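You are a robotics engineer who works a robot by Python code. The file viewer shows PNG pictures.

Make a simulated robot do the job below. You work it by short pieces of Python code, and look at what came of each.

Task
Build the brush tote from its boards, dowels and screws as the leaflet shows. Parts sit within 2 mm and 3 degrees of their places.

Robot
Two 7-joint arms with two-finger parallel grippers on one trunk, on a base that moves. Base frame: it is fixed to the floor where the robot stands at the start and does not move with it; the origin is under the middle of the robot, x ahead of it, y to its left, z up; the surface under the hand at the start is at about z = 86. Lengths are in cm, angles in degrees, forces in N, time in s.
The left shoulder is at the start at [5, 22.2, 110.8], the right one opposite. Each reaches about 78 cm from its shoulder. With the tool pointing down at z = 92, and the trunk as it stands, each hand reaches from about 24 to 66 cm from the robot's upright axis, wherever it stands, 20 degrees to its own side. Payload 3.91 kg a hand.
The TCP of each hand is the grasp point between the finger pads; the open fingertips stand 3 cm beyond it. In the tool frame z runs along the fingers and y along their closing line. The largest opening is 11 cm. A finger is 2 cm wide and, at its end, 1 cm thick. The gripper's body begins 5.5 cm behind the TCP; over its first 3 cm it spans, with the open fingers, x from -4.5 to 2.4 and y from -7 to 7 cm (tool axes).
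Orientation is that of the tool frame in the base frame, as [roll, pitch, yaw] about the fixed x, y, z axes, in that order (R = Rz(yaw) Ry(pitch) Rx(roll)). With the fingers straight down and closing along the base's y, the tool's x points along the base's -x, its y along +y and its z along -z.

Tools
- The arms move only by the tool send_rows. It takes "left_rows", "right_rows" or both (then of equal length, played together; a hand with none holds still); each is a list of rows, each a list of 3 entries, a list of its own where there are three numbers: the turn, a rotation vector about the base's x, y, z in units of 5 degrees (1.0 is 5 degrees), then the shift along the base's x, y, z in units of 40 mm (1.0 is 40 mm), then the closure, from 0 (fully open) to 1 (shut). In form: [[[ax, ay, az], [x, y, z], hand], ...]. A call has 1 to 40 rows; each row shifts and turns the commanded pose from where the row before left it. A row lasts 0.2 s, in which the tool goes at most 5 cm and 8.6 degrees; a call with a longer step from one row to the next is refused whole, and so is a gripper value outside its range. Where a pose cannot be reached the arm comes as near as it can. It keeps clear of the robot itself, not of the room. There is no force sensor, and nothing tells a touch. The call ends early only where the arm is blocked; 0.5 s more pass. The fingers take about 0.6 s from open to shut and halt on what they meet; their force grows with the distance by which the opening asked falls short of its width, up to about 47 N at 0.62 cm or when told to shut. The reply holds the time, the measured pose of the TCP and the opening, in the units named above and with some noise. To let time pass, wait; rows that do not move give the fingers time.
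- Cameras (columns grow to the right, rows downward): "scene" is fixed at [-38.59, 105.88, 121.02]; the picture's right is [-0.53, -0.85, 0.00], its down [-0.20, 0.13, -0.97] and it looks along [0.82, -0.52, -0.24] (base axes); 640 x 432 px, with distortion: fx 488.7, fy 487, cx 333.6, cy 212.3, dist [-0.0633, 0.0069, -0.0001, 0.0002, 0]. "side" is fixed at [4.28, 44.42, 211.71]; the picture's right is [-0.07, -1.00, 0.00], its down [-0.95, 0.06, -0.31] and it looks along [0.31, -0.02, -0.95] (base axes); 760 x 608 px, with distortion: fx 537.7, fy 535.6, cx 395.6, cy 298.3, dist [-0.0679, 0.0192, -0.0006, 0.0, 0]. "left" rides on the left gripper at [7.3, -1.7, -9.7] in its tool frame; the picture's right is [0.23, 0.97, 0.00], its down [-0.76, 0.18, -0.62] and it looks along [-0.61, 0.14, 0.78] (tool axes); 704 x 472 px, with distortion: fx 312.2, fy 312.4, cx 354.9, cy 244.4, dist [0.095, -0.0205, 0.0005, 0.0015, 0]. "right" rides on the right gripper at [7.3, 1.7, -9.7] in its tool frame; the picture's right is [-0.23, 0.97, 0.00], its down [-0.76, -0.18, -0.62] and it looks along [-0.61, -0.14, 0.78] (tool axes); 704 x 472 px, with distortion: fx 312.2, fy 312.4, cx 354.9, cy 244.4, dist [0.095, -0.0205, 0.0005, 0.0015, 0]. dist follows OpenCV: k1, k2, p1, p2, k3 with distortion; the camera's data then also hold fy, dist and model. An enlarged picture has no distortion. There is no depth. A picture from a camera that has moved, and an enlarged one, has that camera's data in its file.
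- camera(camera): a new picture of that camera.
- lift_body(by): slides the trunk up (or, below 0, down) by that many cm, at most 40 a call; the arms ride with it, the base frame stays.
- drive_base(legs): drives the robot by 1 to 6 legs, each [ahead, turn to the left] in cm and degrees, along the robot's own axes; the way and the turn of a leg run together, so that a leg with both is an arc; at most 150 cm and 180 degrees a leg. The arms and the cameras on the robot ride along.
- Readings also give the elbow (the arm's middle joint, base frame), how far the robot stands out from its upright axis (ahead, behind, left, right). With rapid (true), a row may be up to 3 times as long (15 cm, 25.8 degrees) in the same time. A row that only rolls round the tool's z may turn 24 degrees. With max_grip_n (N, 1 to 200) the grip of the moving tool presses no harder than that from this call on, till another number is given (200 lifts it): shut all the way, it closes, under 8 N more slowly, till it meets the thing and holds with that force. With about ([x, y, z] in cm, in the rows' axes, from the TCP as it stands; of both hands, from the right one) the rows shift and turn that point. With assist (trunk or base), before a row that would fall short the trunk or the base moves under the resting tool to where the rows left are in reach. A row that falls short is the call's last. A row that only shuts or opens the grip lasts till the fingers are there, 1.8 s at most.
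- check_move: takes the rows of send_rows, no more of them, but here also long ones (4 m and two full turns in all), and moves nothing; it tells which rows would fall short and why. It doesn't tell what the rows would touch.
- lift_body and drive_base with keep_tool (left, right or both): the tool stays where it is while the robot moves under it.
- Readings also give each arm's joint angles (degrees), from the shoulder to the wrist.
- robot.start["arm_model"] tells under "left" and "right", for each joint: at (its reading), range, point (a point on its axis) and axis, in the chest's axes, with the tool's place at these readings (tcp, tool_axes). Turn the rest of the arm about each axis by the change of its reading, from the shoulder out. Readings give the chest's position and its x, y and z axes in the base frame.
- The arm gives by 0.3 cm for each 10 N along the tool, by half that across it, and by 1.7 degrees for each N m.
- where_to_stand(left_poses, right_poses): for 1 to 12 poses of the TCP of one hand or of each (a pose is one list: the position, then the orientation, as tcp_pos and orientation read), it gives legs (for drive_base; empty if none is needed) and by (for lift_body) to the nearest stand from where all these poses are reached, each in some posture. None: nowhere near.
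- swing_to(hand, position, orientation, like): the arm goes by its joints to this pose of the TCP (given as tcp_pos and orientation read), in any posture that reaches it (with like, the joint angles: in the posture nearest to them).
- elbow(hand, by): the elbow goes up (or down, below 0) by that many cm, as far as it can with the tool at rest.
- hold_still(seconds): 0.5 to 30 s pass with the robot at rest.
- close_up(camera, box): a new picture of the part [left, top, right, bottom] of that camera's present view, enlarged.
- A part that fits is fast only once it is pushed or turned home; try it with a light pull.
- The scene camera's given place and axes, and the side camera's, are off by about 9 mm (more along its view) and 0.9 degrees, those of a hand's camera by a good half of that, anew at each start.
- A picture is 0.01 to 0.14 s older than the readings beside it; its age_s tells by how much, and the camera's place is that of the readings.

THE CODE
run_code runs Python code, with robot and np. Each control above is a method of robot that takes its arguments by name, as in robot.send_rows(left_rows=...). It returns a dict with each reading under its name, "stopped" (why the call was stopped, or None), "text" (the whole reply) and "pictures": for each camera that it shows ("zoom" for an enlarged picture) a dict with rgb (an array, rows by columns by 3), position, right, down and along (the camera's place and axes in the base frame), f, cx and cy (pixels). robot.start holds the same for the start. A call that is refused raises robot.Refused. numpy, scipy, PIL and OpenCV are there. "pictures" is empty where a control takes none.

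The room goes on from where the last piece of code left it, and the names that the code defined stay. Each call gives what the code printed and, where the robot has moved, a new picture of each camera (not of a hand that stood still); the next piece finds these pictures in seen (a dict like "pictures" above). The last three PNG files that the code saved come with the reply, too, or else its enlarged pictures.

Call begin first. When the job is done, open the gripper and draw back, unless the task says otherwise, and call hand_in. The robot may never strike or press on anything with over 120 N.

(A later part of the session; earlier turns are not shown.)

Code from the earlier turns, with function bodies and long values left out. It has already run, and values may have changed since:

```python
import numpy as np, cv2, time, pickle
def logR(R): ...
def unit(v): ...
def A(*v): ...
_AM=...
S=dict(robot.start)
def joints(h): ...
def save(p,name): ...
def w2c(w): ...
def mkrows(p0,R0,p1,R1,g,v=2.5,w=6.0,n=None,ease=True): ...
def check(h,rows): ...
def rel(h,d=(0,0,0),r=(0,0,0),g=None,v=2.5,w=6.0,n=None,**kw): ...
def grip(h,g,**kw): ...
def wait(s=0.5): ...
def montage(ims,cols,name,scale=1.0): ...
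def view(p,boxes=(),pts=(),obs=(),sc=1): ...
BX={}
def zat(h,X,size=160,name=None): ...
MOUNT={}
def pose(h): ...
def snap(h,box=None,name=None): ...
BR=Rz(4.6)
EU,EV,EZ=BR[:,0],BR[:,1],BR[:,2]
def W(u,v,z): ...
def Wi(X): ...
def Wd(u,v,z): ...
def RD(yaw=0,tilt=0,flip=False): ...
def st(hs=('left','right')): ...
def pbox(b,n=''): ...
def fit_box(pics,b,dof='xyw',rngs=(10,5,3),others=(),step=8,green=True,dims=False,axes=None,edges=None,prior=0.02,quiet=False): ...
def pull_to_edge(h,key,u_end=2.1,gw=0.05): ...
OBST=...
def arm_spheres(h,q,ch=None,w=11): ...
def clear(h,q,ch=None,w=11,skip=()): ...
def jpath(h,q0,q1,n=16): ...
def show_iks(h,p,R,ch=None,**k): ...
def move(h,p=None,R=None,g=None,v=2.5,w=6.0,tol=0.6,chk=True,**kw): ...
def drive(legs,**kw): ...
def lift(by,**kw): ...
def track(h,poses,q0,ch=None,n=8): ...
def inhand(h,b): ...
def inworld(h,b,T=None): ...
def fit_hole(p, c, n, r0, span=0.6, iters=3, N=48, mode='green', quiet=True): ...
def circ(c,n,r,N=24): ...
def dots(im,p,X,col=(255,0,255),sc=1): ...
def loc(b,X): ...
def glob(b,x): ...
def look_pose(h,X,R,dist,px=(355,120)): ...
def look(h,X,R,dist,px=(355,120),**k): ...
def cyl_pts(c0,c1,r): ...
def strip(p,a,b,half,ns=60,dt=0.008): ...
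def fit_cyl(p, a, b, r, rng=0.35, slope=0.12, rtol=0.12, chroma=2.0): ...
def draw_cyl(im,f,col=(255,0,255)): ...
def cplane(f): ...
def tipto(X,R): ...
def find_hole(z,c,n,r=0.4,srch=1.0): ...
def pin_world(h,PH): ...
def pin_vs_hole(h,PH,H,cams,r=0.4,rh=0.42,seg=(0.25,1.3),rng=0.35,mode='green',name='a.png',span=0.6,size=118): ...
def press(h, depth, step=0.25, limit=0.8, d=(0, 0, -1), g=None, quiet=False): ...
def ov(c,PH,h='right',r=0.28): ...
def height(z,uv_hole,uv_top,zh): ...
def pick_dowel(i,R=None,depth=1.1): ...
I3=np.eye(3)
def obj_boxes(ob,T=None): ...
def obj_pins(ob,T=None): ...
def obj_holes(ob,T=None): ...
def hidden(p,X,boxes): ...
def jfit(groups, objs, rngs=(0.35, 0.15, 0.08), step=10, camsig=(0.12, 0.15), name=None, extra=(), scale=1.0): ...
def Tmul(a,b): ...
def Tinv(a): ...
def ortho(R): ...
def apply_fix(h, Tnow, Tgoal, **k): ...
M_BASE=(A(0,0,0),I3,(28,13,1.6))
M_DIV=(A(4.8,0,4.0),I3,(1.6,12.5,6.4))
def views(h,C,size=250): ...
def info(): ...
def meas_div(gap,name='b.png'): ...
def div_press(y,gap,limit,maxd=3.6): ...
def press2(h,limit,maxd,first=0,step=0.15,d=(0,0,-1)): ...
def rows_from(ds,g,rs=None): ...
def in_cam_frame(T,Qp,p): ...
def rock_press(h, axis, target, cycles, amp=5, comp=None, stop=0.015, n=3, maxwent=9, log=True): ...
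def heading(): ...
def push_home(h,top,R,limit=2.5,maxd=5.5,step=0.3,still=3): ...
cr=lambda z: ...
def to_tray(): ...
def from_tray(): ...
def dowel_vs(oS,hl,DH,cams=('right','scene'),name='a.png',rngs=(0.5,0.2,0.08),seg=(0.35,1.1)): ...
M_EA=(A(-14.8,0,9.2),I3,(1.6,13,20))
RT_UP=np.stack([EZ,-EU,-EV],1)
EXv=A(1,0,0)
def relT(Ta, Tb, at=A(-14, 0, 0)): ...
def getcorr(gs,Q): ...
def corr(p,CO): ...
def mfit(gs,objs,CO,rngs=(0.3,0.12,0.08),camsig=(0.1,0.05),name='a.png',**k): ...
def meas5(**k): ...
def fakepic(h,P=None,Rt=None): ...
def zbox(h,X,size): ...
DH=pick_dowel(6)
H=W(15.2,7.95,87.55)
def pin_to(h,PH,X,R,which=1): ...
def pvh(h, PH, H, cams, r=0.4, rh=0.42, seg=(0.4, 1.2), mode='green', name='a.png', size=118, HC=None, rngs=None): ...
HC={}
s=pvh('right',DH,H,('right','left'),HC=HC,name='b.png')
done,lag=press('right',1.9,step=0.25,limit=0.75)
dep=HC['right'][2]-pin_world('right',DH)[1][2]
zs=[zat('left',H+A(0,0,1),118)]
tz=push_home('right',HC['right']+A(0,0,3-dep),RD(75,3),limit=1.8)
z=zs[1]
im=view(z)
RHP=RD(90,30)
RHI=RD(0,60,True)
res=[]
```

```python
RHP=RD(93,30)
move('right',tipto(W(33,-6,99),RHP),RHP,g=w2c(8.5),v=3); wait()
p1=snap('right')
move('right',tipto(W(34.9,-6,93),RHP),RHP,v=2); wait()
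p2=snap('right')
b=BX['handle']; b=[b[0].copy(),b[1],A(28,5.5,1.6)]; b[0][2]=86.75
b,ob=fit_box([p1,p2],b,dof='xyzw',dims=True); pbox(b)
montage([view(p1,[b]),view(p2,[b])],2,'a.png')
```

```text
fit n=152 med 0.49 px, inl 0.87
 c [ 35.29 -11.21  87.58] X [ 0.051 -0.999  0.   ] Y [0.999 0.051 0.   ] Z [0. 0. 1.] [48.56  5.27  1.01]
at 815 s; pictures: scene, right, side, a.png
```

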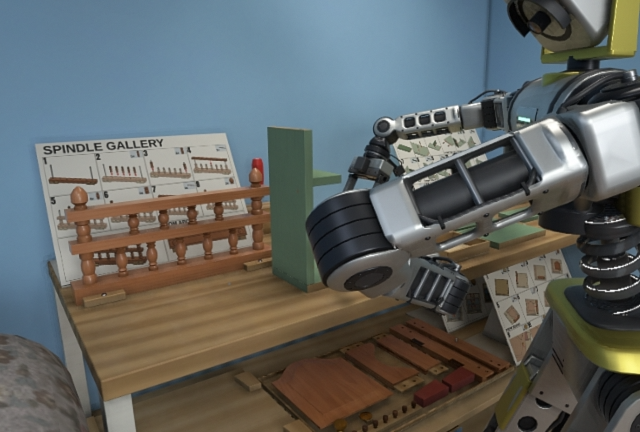

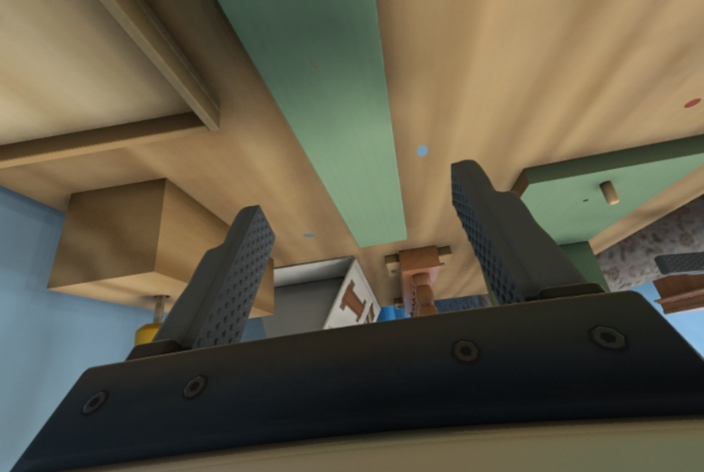

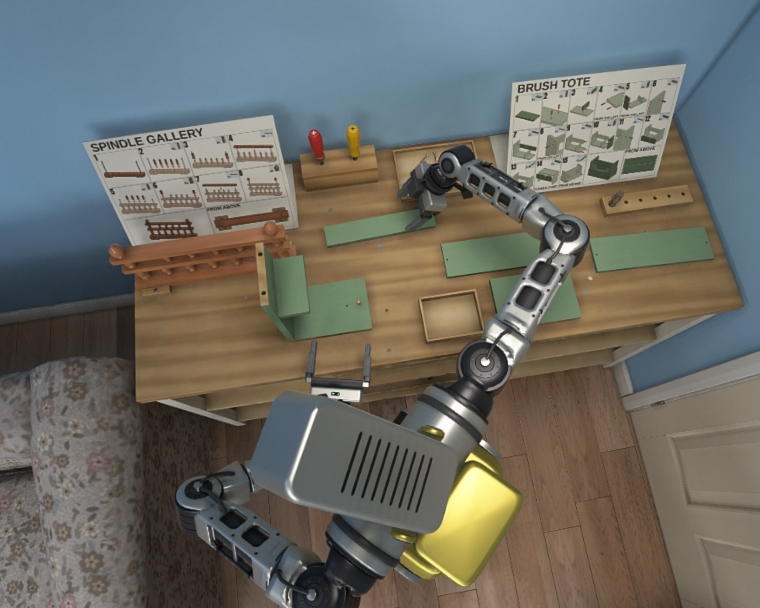

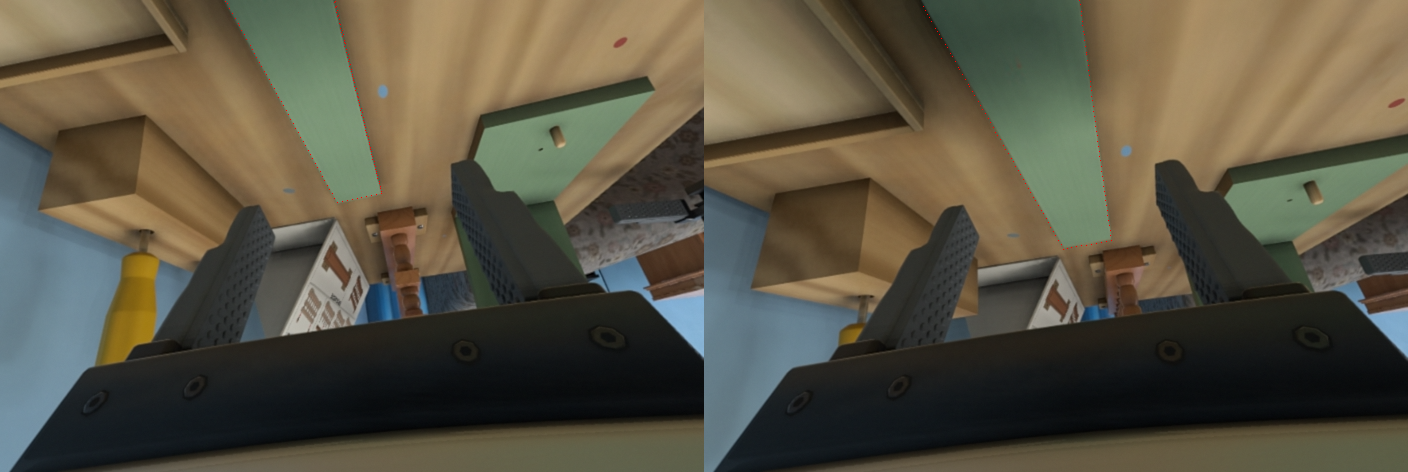

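```python
b=BX['handle']; b=[b[0].copy(),b[1],A(28,5.5,1.6)]; b[0][2]=86.85
b,ob=fit_box([p1,p2],b,dof='xyw'); pbox(b)
assert np.linalg.norm(b[0]-BX['handle'][0])<0.8
hb=b; X=hb[0]+hb[1][:,0]*3.0; X[2]=86.7
move('right',tipto(X+A(0,0,2.5),RHP),RHP,v=1.5); move('right',tipto(X,RHP),RHP,v=0.8)
grip('right',w2c(6.2)); print(grip('right',1.0,max_grip_n=200)); snap('right')
# handle in tote axes: X along its length (down end = -X), Z toward the dowel edge
M_HD=(A(0,0,15.5),I3,(28,1.6,5.5))
Xh=-hb[1][:,0]; Zh=hb[1][:,1]; Rh=np.stack([Xh,np.cross(Zh,Xh),Zh],1); Th=(hb[0]-Rh@M_HD[0],Rh)
HR=Tmul(Tinv(pose('right')),Th); print(BR.T@Rh,HR)
rel('right',(0,0,5),v=1); wait()
p=snap('right'); save(view(p,obj_boxes(dict(T=Tmul(pose('right'),HR),boxes=[M_HD]))),'a.png'); st('right')
```

```text
fit n=153 med 0.66 px, inl 0.65
 c [34.84 -0.1  86.85] X [ 0.047 -0.999  0.   ] Y [0.999 0.047 0.   ] Z [0. 0. 1.] [28.   5.5  1.6]
5.44
[[-0.047  0.     0.999]
 [ 0.999  0.     0.047]
 [ 0.     1.     0.   ]] (array([-2.646, 15.52 ,  4.261]), array([[-0.867, -0.499,  0.004],
       [-0.003, -0.002, -1.   ],
       [ 0.499, -0.867,  0.   ]]))
right uvz [35.01 -4.44 94.4 ] z [-0.03   0.5   -0.865] x [ 0.041 -0.865 -0.501] w 5.44 q [ 81.  88. -94.  84. 118. -61. -62.] elb [ 13. -31. 117.]
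at 822 s; pictures: scene, right, side, a.png
```

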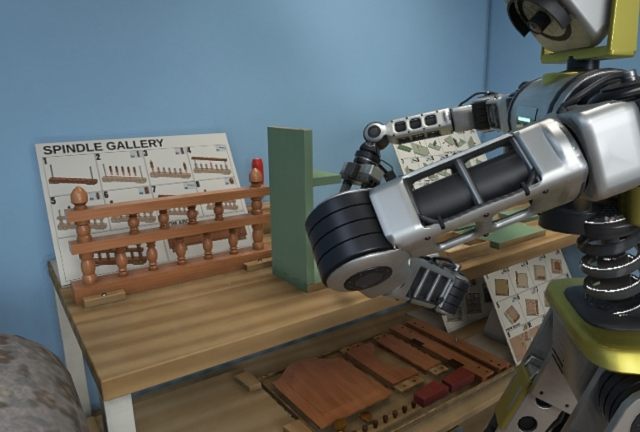

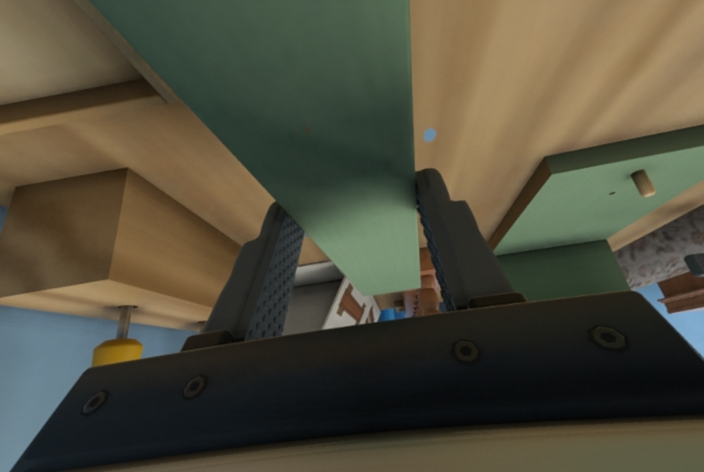

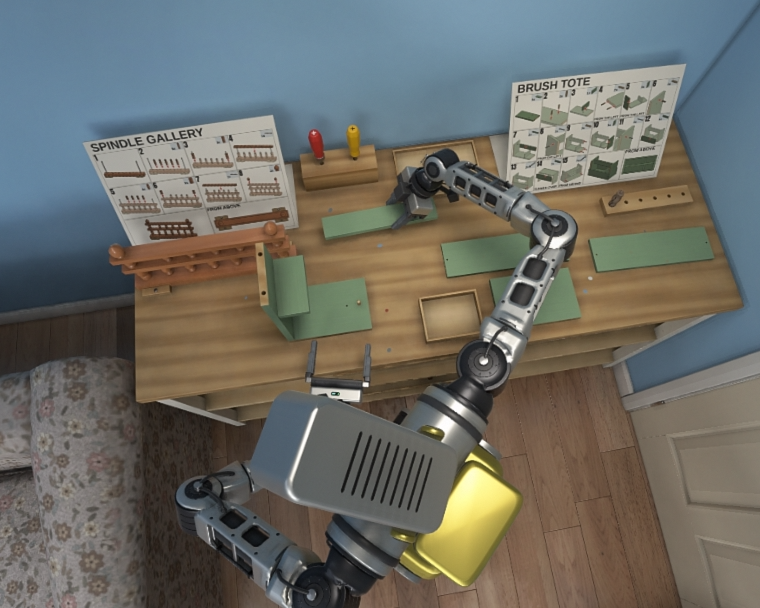

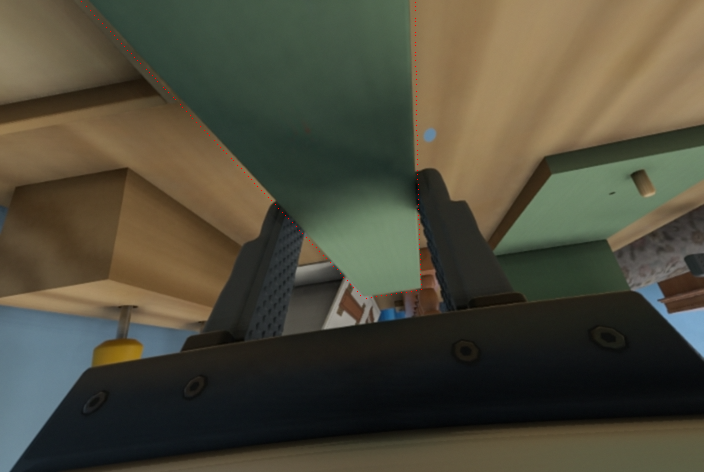

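```python
ph=120; l=Wd(np.cos(np.radians(ph)),np.sin(np.radians(ph)),0); cH=W(3,18,121); Rr=RD(ph,30); Rl=RD(ph-180,30)
pl=tipto(cH+3*l-A(0,0,0.3),Rl); pre=pl-8*Rl[:,2]
print(check('left',mkrows(*pose('left'),W(-2,22,105),RD(-20,60,True),0,n=10)+mkrows(W(-2,22,105),RD(-20,60,True),pre,Rl,0,n=25)))
T_=track('left',[(W(-2,22,105),RD(-20,60,True)),(pre,Rl),(pl,Rl),(W(-2,14,118),RD(-10,60,True)),(tipto(W(15.6,9.45,109),RHI),RHI)],joints('left'))
for t in T_: print(t,clear('left',np.array(t[1],float),w=8))
print(track('right',[(W(30,-4,122),RD(100,30)),(W(12,5,123),Rr),(tipto(cH-3*l,Rr),Rr)],joints('right')))
print(np.linalg.norm(logR(Rl@RD(-20,60,True).T)))
```

```text
every row is in reach
(8, [111, 34, -119, 136, 20, -29, -94]) (6.4, 'asm_base', 12)
(8, [127, 20, -86, 79, 141, -88, -36]) (12.6, 'asm_base', 14)
(27, [111, 17, -75, 89, 124, -84, -25]) (5.3, 'asm_base', 14)
(7, [116, 20, -84, 137, 57, -61, -98]) (9.3, 'asm_base', 12)
(10, [104, -9, -95, 104, 40, -64, -93]) (3.6, 'asm_div', 12)
[(7, [108, 81, -69, 83, 113, -108, -41]), (8, [115, 75, -72, 113, 130, -98, -23]), (19, [116, 57, -74, 115, 126, -87, -7])]
152.0091092822172
at 822 s; pictures: scene, side
```

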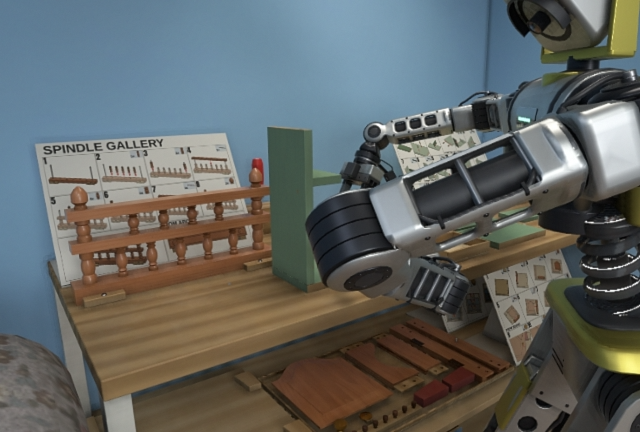

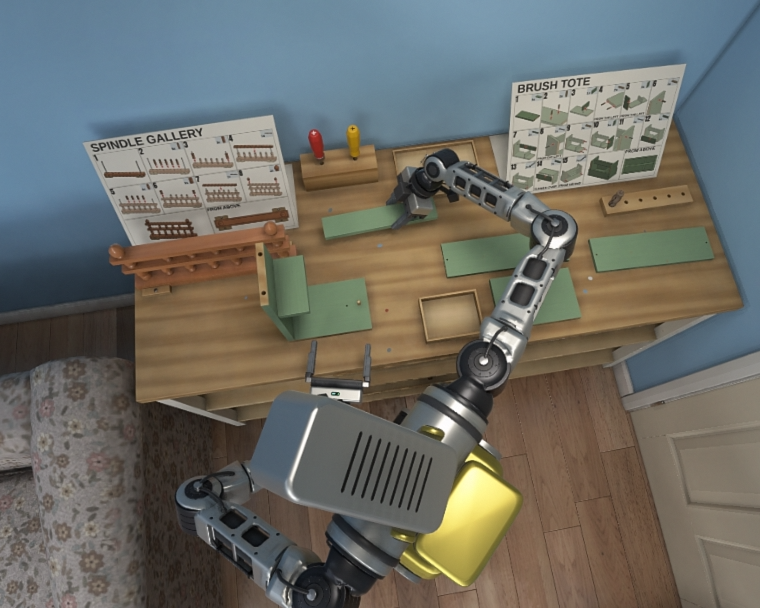

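```python
move('left',W(-2,22,105),RD(-20,60,True),g=w2c(8.5),v=2.5)
move('left',pre,Rl,v=2.5,w=7)
move('right',W(31,-4,108),RD(96,30),v=3)
move('right',W(24,-2,123),RD(105,30),v=3)
move('right',W(11,5,124),Rr,v=2.5)
move('right',tipto(cH-3*l,Rr),Rr,v=2); wait()
oH=dict(T=Tmul(pose('right'),HR),boxes=[M_HD],sig=A(.5,.5,.5,2,2,2))
ps=[snap('left'),snap('right'),zat('scene',cH,160)]
montage([view(p,obj_boxes(oH)) for p in ps],2,'a.png'); st()
```

```text
left uvz [ -1.03  25.33 130.15] z [ 0.256 -0.437 -0.862] x [-0.432  0.747 -0.506] w 8.48 q [ 153.   12. -128.   79.   -2.   77.  118.] elb [-35.  33. 144.]
right uvz [  5.24  14.12 123.6 ] z [-0.24   0.434 -0.868] x [ 0.433 -0.752 -0.496] w 5.44 q [114.  57. -70. 115. 124. -88.  -6.] elb [ 18. -17. 125.]
at 836 s; pictures: scene, right, left, side, a.png
```

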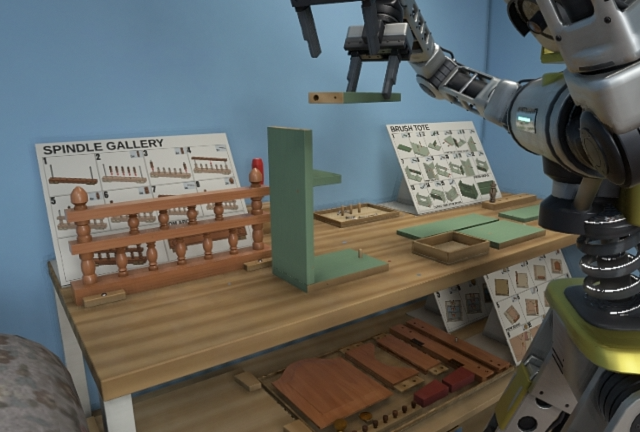

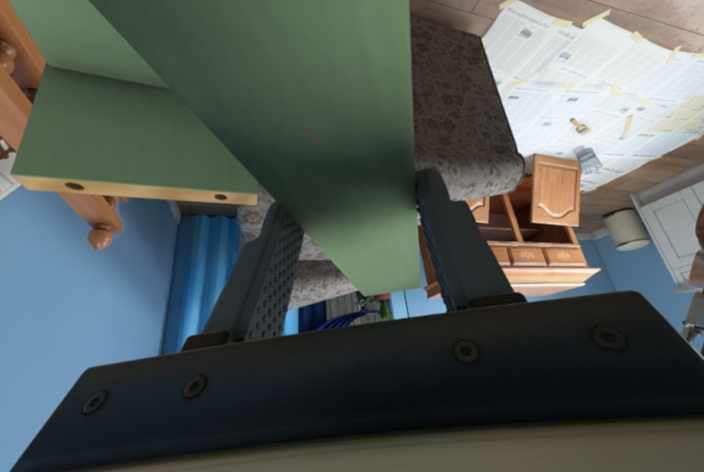

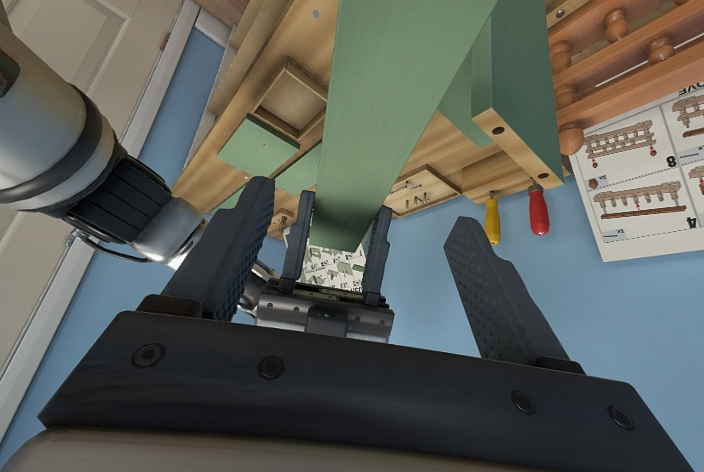

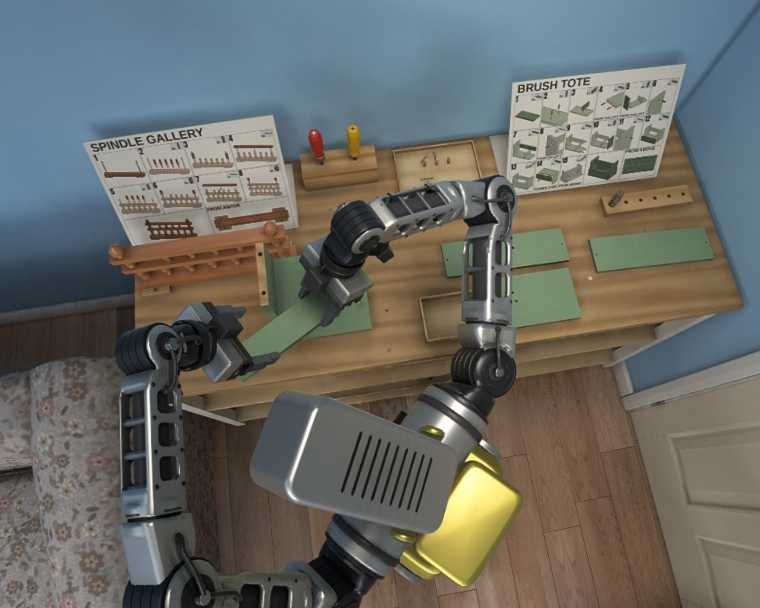

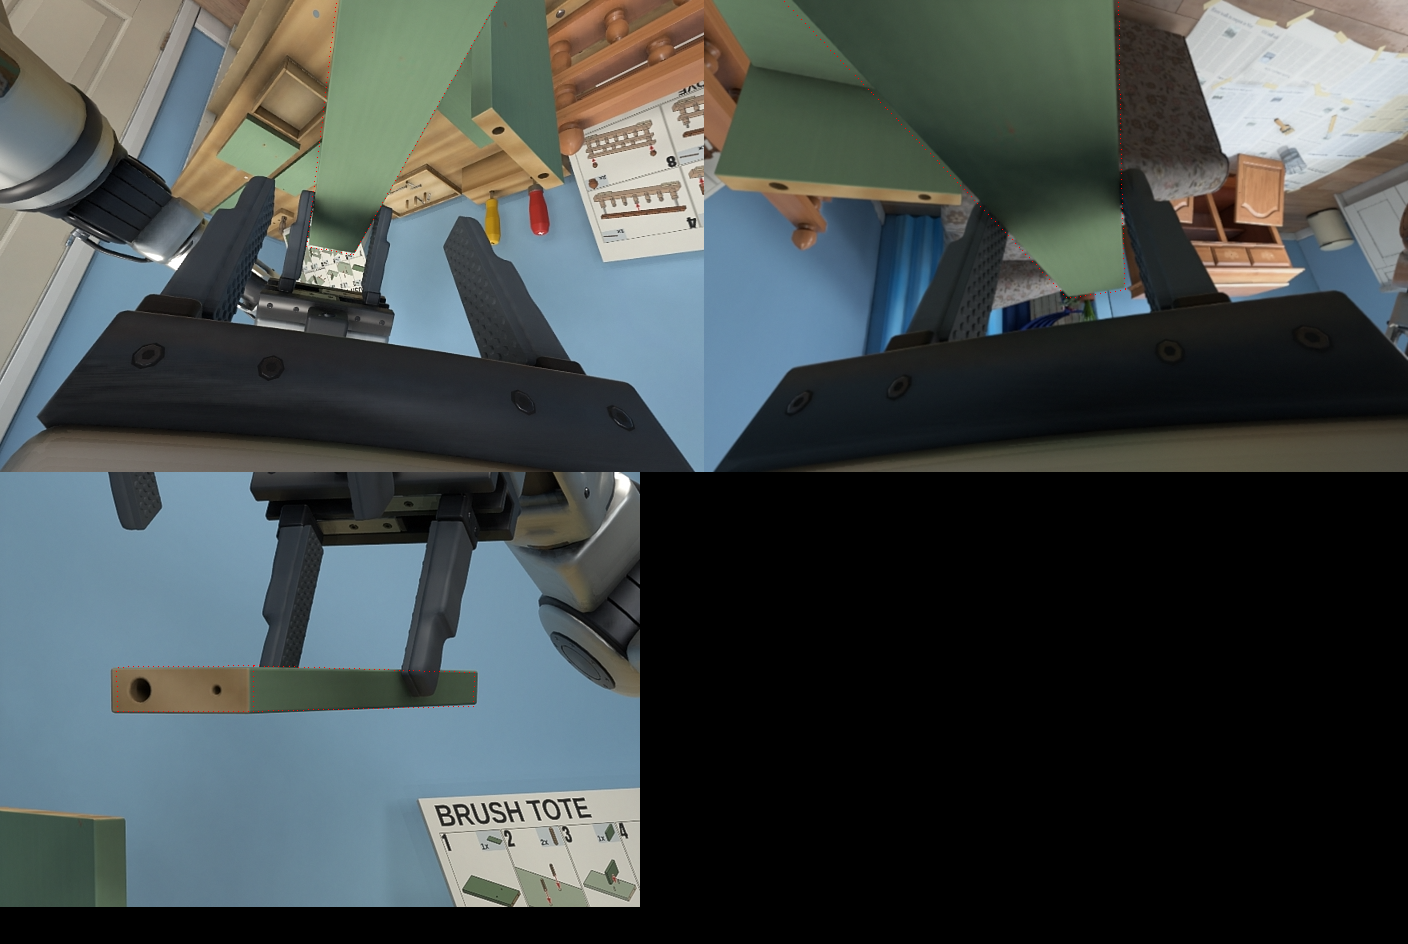

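```python
E0=oH['T'][0]+oH['T'][1]@A(14,0,15.5)
z=zat('scene',E0,107)
oH['holes']=[(A(14,0,17),EXv,0.435,'lum')]
Ts,Q=jfit([[z]],[oH],rngs=(0.35,0.15,0.08),camsig=(0.1,0.05),name='a.png'); q=Q[0][0]; Tt=Ts[0]
for c_,r_ in((A(14,0,17),0.435),(A(14,0,14),0.16)):
    f=fit_hole(q,glob(Tt,c_),Tt[1][:,0],r_,mode='lum'); print(loc(Tt,f[0]).round(3),f[1:])
b,ob=fit_box([q],obj_boxes(oH,Tt)[0],dof='xyz',dims=True,rngs=(4,3),green=False); print(b[2])
T_=track('left',[(pl,Rl),(W(-2,14,118),RD(-10,60,True)),(tipto(W(15.6,9.45,109),RHI),RHI)],joints('left'))
for t in T_: print(t,clear('left',np.array(t[1],float),w=8))
print(_AM['left']['lo'],_AM['left']['hi'],_AM['right']['lo'],_AM['right']['hi'])
```

```text
jfit edges 93 pins 0 holes 1 med 0.007 inl 0.95
[14.     0.005 17.005] (np.float64(0.4167710032959002), 0.0053536418272820685, 1.0)
[14.     0.011 13.998] (np.float64(0.14882637358923753), 0.005590413820548423, 0.9791666666666666)
  fit n=113 med 0.04 px, inl 0.98
[28.506  1.605  5.405]
(21, [137, 16, -110, 89, -24, 67, 135]) (5.1, 'asm_base', 14)
(7, [135, 19, -99, 137, -124, 46, 95]) (9.2, 'asm_base', 12)
(10, [113, -10, -101, 104, -137, 58, 95]) (3.3, 'asm_div', 12)
[ -66.  -23. -147.    2. -164. -115. -172.] [170. 147. 147. 144. 164. 115. 172.] [ -66.  -23. -147.    2. -164. -115. -172.] [170. 147. 147. 144. 164. 115. 172.]
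at 836 s; pictures: a.png
```

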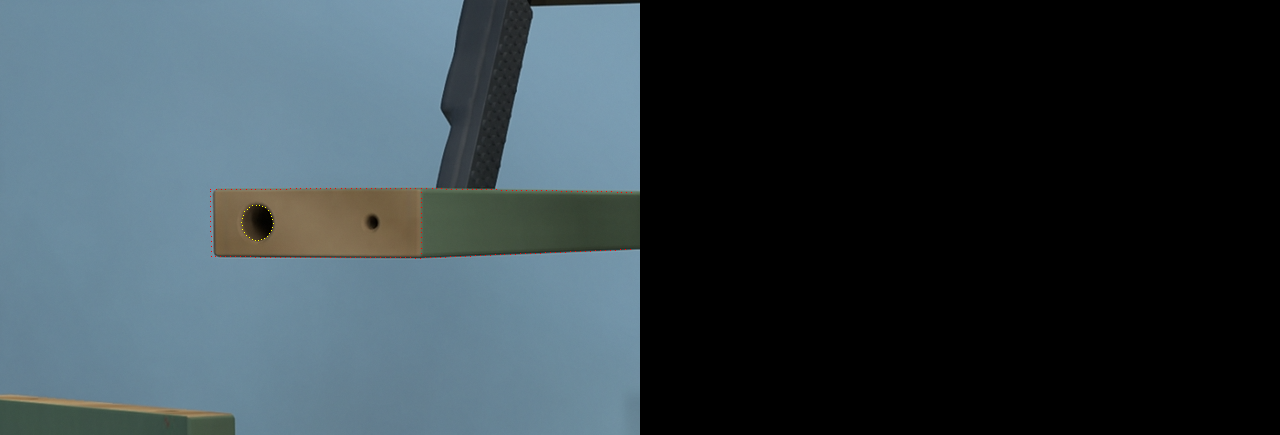

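```python
M_HD=(A(0,0,15.48),I3,(28,1.6,5.42)); oH=dict(T=Tmul(pose('right'),HR),boxes=[M_HD],sig=A(.4,.4,.4,.7,.7,.7))
move('left',pl-3*Rl[:,2],Rl,v=1.5); wait()
p=snap('left'); Ts,Q=jfit([[p]],[oH],camsig=(0.01,0.01),name='a.png'); Tt=Ts[0]; relT(oH['T'],Tt,at=A(3,0,15.5))
Xg=glob(Tt,A(3,-0.45,15.48)); print(Wi(Xg),Wi(pl+3*Rl[:,2]))
assert np.linalg.norm(Xg-(pl+3*Rl[:,2]))<0.7
move('left',tipto(Xg,Rl),Rl,v=0.8)
grip('left',w2c(6.2)); print(grip('left',1.0,max_grip_n=200)); wait(); snap('left')
HLH=Tmul(Tinv(pose('left')),Tt)
if 5.2<S['left_grip_width']<5.6:
    grip('right',w2c(8.5)); rel('right',-8*Rr[:,2],v=1.5); wait()
p=snap('left'); save(view(p,obj_boxes(oH,Tmul(pose('left'),HLH))),'b.png'); st()
```

```text
jfit edges 61 pins 0 holes 0 med 0.010 inl 0.90
  off [ 0.005  0.199 -0.086] turn [0.22 0.1  0.14]
[  1.592  20.709 120.632] [  1.5    20.598 120.7  ]
5.46
left uvz [  0.81  22.14 123.13] z [ 0.25  -0.435 -0.865] x [-0.431  0.75  -0.502] w 5.46 q [ 146.   12. -122.   88.  -10.   64.  124.] elb [-32.  35. 142.]
right uvz [  7.39  10.56 130.49] z [-0.24   0.436 -0.867] x [ 0.431 -0.753 -0.498] w 8.56 q [ 121.   57.  -67.  104.  131. -100.   -8.] elb [ 18. -18. 128.]
at 844 s; pictures: scene, right, left, side, a.png, b.png
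```

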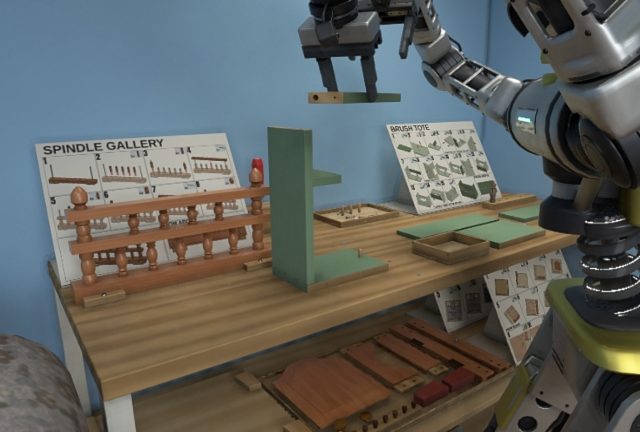

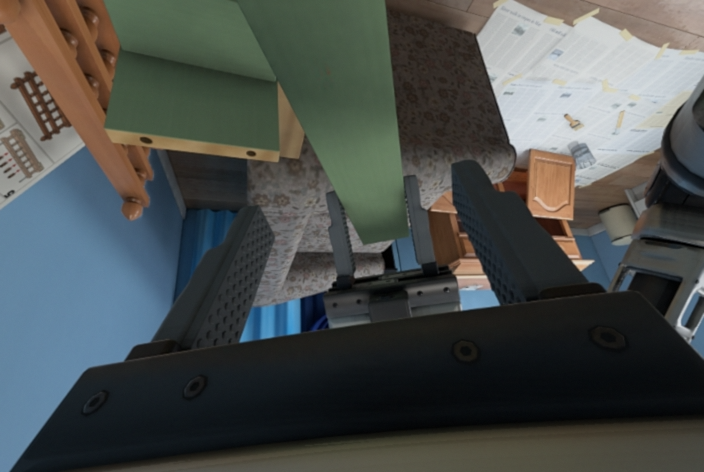

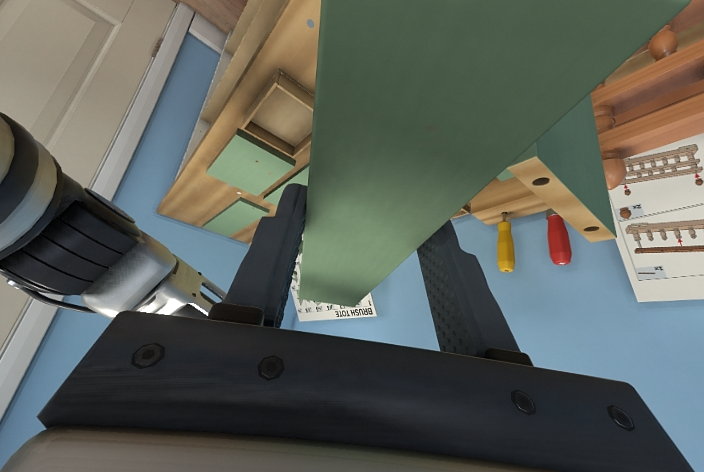

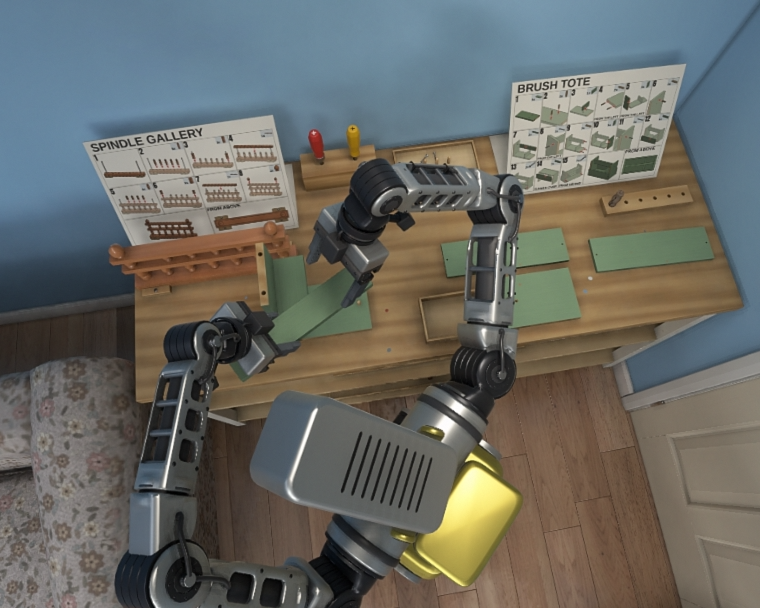

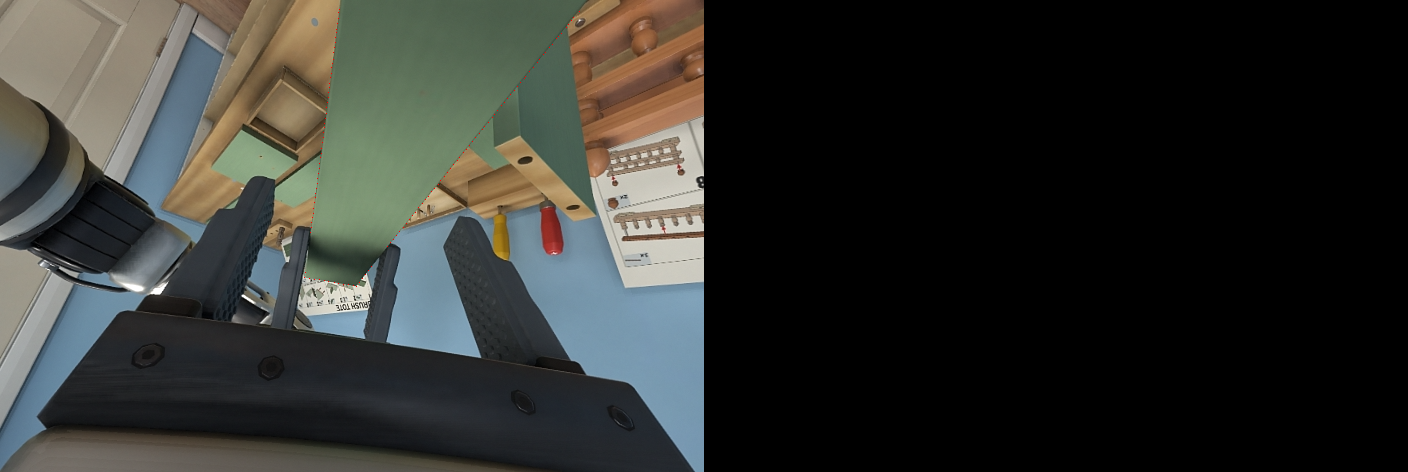

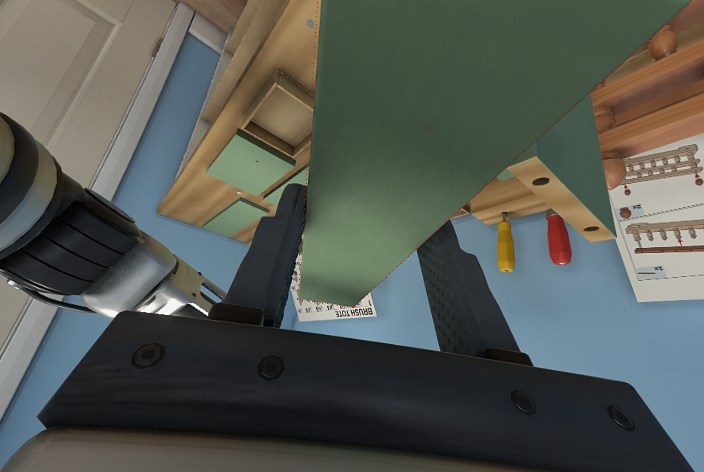

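```python
Rq=RD(120,48)
move('right',tipto(W(17,-5,128),Rr),Rr,v=2.5)
move('right',tipto(W(15.5,-3,118.5),Rq),Rq,v=2); wait()
oH=dict(T=Tmul(pose('left'),HLH),boxes=[M_HD],holes=[(A(-14,0,17),-EXv,0.42,'lum')],sig=A(.4,.4,.4,.5,.5,.5))
z=zat('right',glob(oH['T'],A(-14,0,15.5)),180)
Ts,Q=jfit([[z]],[oH],rngs=(0.5,0.2,0.08),camsig=(0.1,0.05),name='a.png'); q=Q[0][0]; Tt=Ts[0]
for c_,r_ in((A(-14,0,17),0.42),(A(-14,0,14),0.15)):
    f=fit_hole(q,glob(Tt,c_),-Tt[1][:,0],r_,mode='lum'); print(loc(Tt,f[0]).round(3),f[1:])
```

```text
Traceback (most recent call last):
  File "code133", line 2, in <module>
    move('right',tipto(W(17,-5,128),Rr),Rr,v=2.5)
    ~~~~^^^^^^^^^^^^^^^^^^^^^^^^^^^^^^^^^^^^^^^^^
Stop: not moved: right hand would fall short: row 9 (row 9: joint 1, 6 at its end (1 is at the shoulder); short by 0.8 cm and 0.0 degrees; another posture of the arm reaches the last pose; with assist the robot looks for a place from which the rows are in reach)
at 844 s; pictures: scene, side
```

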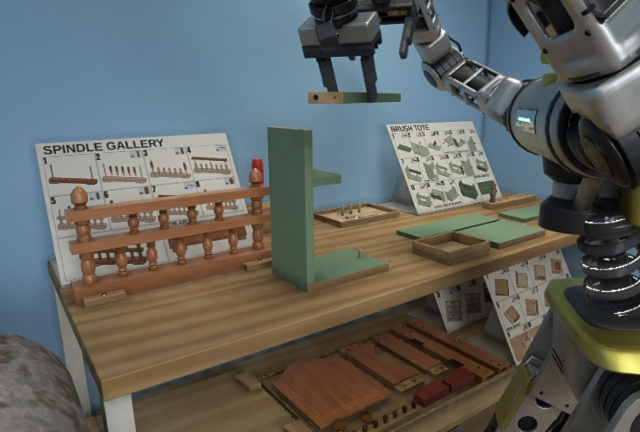

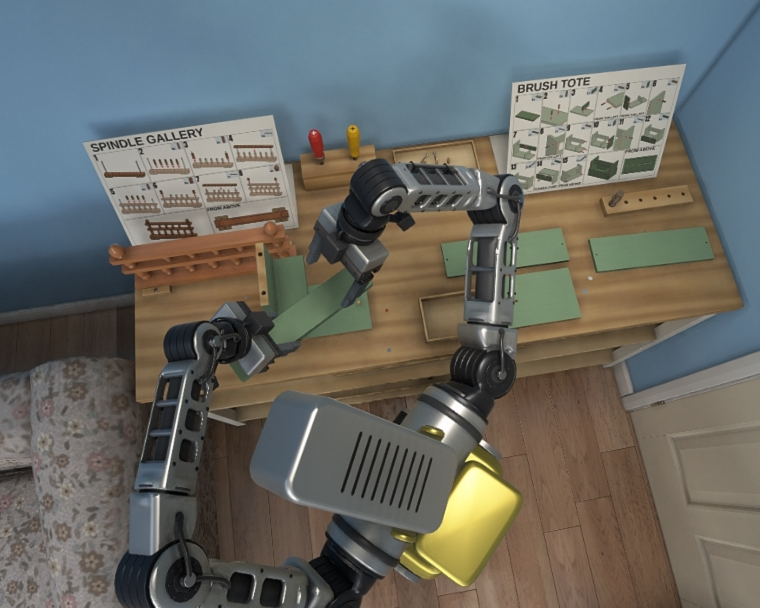

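```python
move('right',tipto(W(15.5,-1.5,125),RD(120,40)),RD(120,40),v=2.5)
move('right',tipto(W(16,-3,118.5),Rq),Rq,v=2); wait()
oH=dict(T=Tmul(pose('left'),HLH),boxes=[M_HD],holes=[(A(-14,0,17),-EXv,0.42,'lum')],sig=A(.4,.4,.4,.5,.5,.5))
z=zat('right',glob(oH['T'],A(-14,0,15.5)),180)
Ts,Q=jfit([[z]],[oH],rngs=(0.5,0.2,0.08),camsig=(0.1,0.05),name='a.png'); q=Q[0][0]; Tt=Ts[0]
for c_,r_ in((A(-14,0,17),0.42),(A(-14,0,14),0.15)):
    f=fit_hole(q,glob(Tt,c_),-Tt[1][:,0],r_,mode='lum'); print(loc(Tt,f[0]).round(3),f[1:])
```

```text
jfit edges 67 pins 0 holes 1 med 0.011 inl 0.87
[-14.     -0.001  17.049] (np.float64(0.39905306005022173), 0.0049171194079407066, 0.875)
[-14.     -0.004  14.032] (np.float64(0.1419598815044591), 0.003579326025208149, 0.9375)
at 849 s; pictures: scene, right, side, a.png
```

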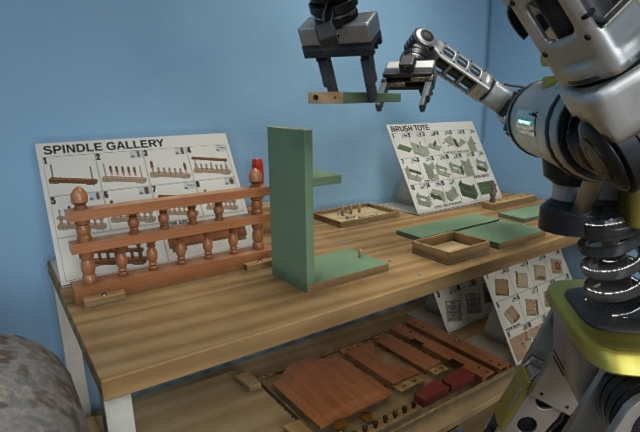

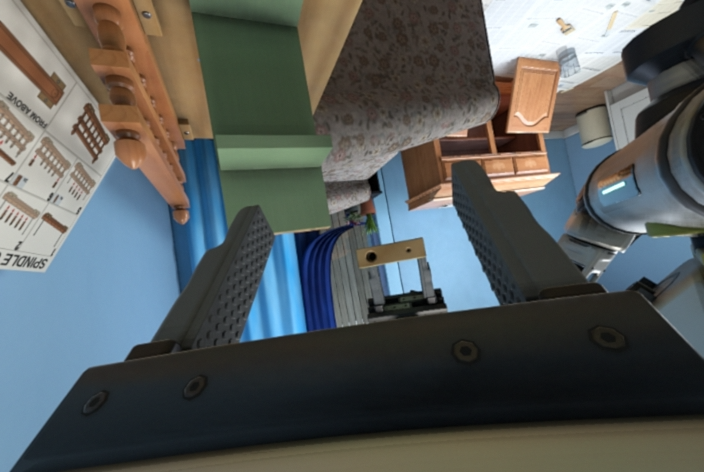

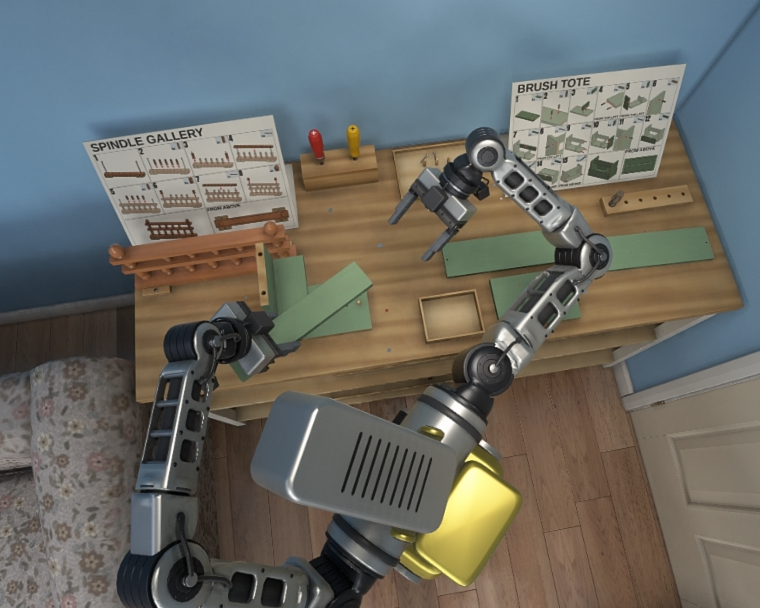

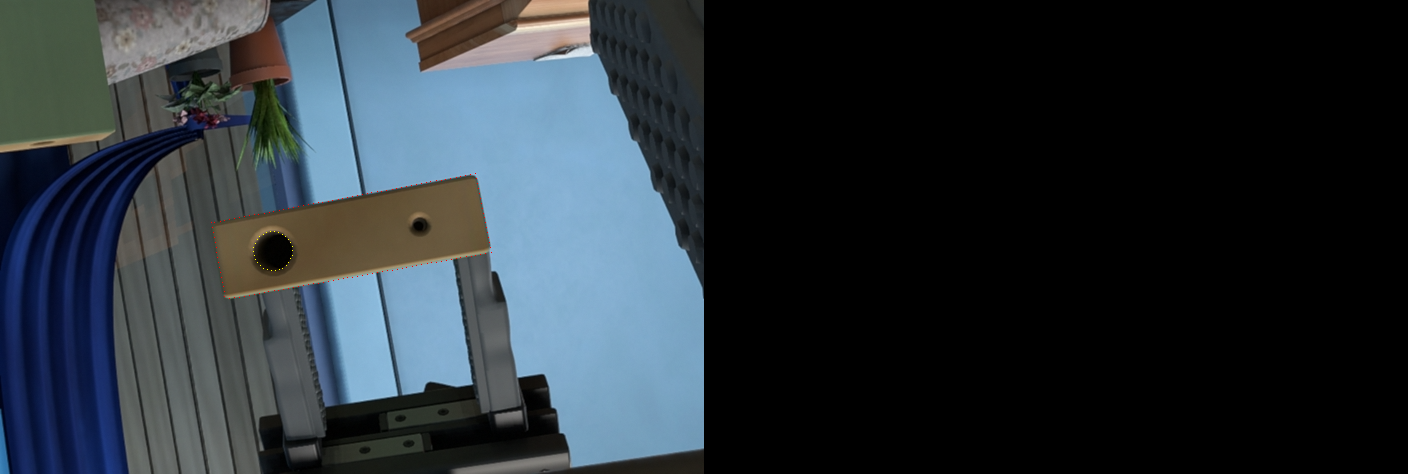

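```python
M_HD=(A(0,0,15.42),I3,(28,1.6,5.4)); HLH=Tmul(HLH,(A(0,0,0.06),I3))
move('right',tipto(W(24,-10,108),RD(100,35)),RD(100,35),v=2.5)
TA=(W(15.15,25.0,101.75),RT_UP)      # assembly in the left arm's frame
def hand_for(T,HT): return Tmul(T,Tinv(HT))
Pg,Rg=hand_for((TA[0]+A(0,0,5),TA[1]),HLH); print(Wi(Pg),logR(Rg@RHI.T))
move('left',W(3,13,119),RD(-8,55,True),v=2,w=5)
move('left',Pg+A(0,0,3),Rg,v=2,w=5)
move('left',Pg-A(0,0,1.8),Rg,v=1.2)
RC=RD(88,30)
move('right',tipto(W(16,-1.5,91),RC),RC,g=0,v=2.5); wait()
oE=dict(T=(W(15.05,25.0,101.55),RT_UP),boxes=[M_EA,M_BASE,M_DIV],pins=[(A(-13.9,0,17),A(-12.35,0,17),0.4)],holes=[(A(-14,0,14),EXv,0.225,'green')],sig=A(.5,.5,.4,.2,.2,1))
oH=dict(T=Tmul(pose('left'),HLH),boxes=[M_HD],sig=A(.5,.5,.5,1,1,1))
C=W(15.1,8,90)
g1=[snap('right'),zat('right',C,240)]; g2=[zat('scene',C+A(0,0,4),150)]
montage([view(p,obj_boxes(oE)+obj_boxes(oH)) for p in g1+g2],2,'a.png'); st()
```

```text
[ 13.075   9.534 111.424] [-0.417  0.316  0.28 ]
left uvz [ 12.9    9.57 109.7 ] z [ 0.861  0.    -0.508] x [0.508 0.013 0.861] w 5.46 q [ 130.  -15. -112.  104. -133.   45.  112.] elb [-19.  28. 135.]
right uvz [15.92 -3.08 93.74] z [ 0.016  0.504 -0.863] x [-0.029 -0.863 -0.504] w 11.0 q [  86.  110. -105.  134.   90.  -48.  -24.] elb [  4. -38. 118.]
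at 863 s; pictures: scene, right, left, side, a.png
```

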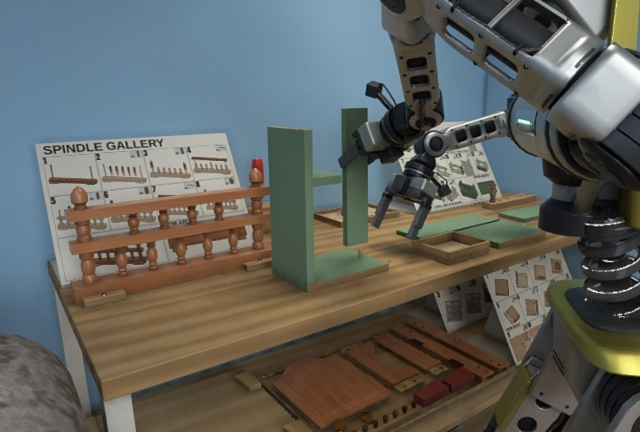

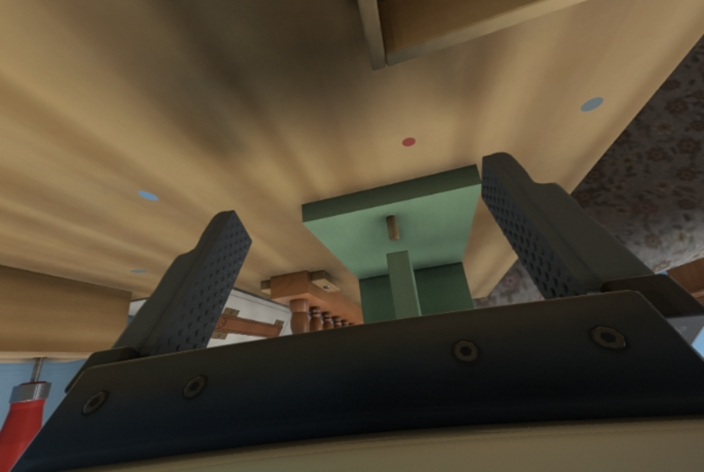

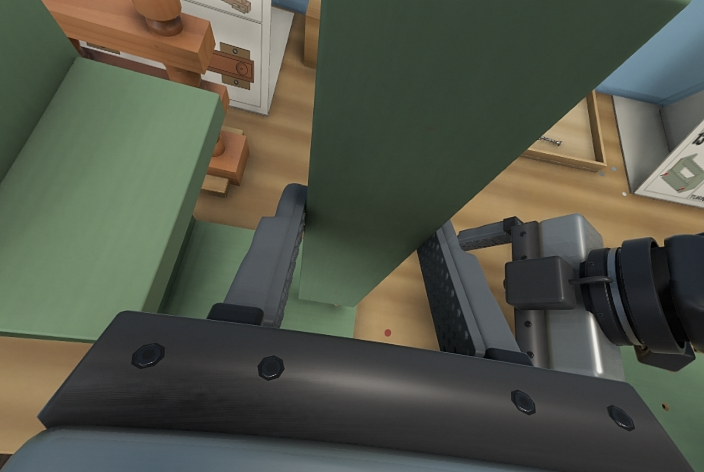

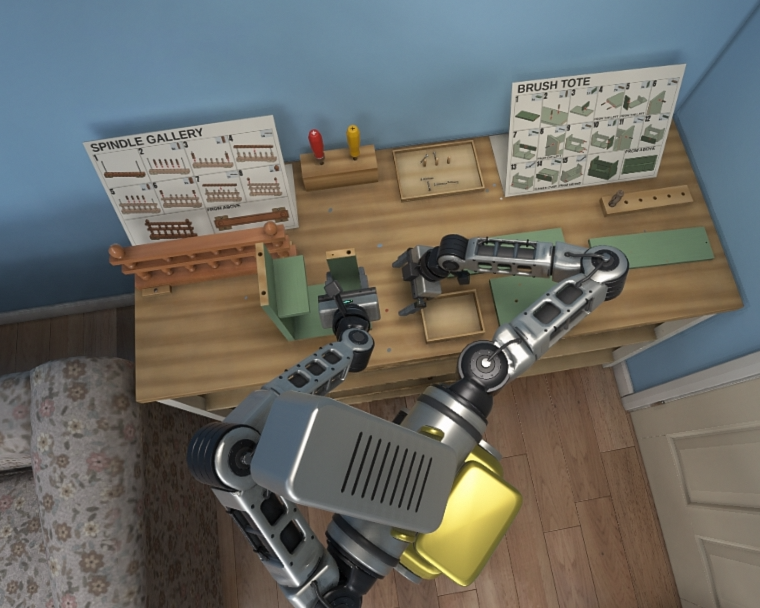

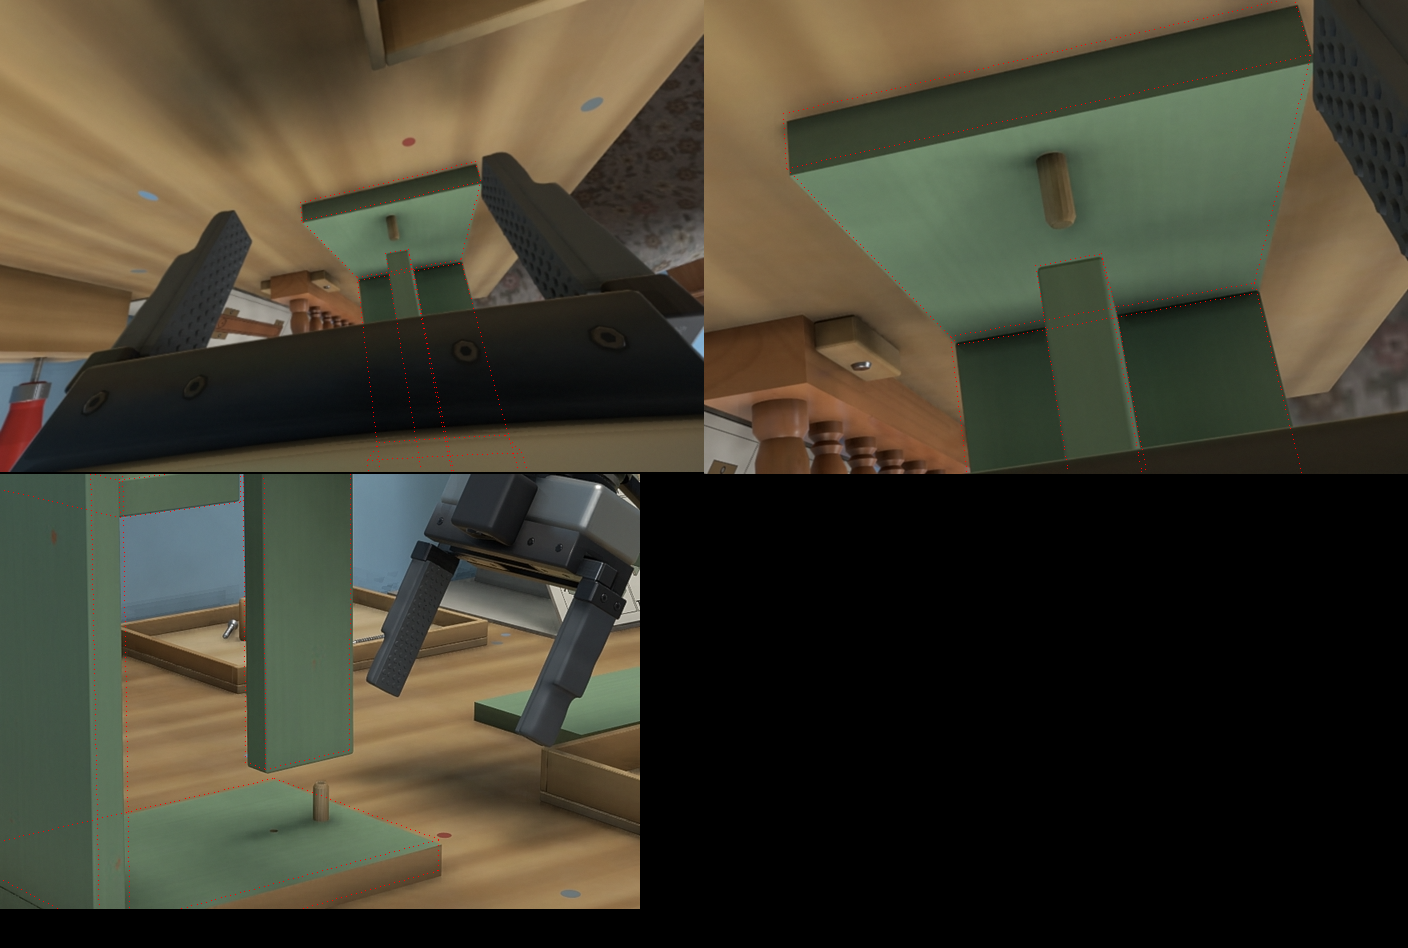

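```python
CO={}
def meas7(**k):
    gs=[[snap('right'),zat('right',C,240)],[zat('scene',C+A(0,0,3),130),zat('scene',W(15,15,110),160)],[snap('left')]]
    Ts=mfit(gs,[oE,oH],CO,**k); return relT(*Ts,at=A(-14,0,17))
d,r=meas7(rngs=(0.45,0.25,0.12,0.08),camsig=(0.3,0.15)); print({k:(v[0].round(2),logR(v[1]).round(2)) for k,v in CO.items()})
```

```text
jfit edges 909 pins 2 holes 0 med 0.012 inl 0.95
  off [-0.108 -0.194  3.36 ] turn [-0.33  0.65 -0.65]
{'right': (array([-0.38,  0.41, -0.08]), array([-0.19, -0.21, -0.25])), 'scene': (array([ 0.73, -0.94, -0.05]), array([0.16, 0.04, 0.28])), 'left': (array([-0.25,  0.31,  0.1 ]), array([-0.09,  0.25, -0.12]))}
at 863 s; pictures: a.png
```

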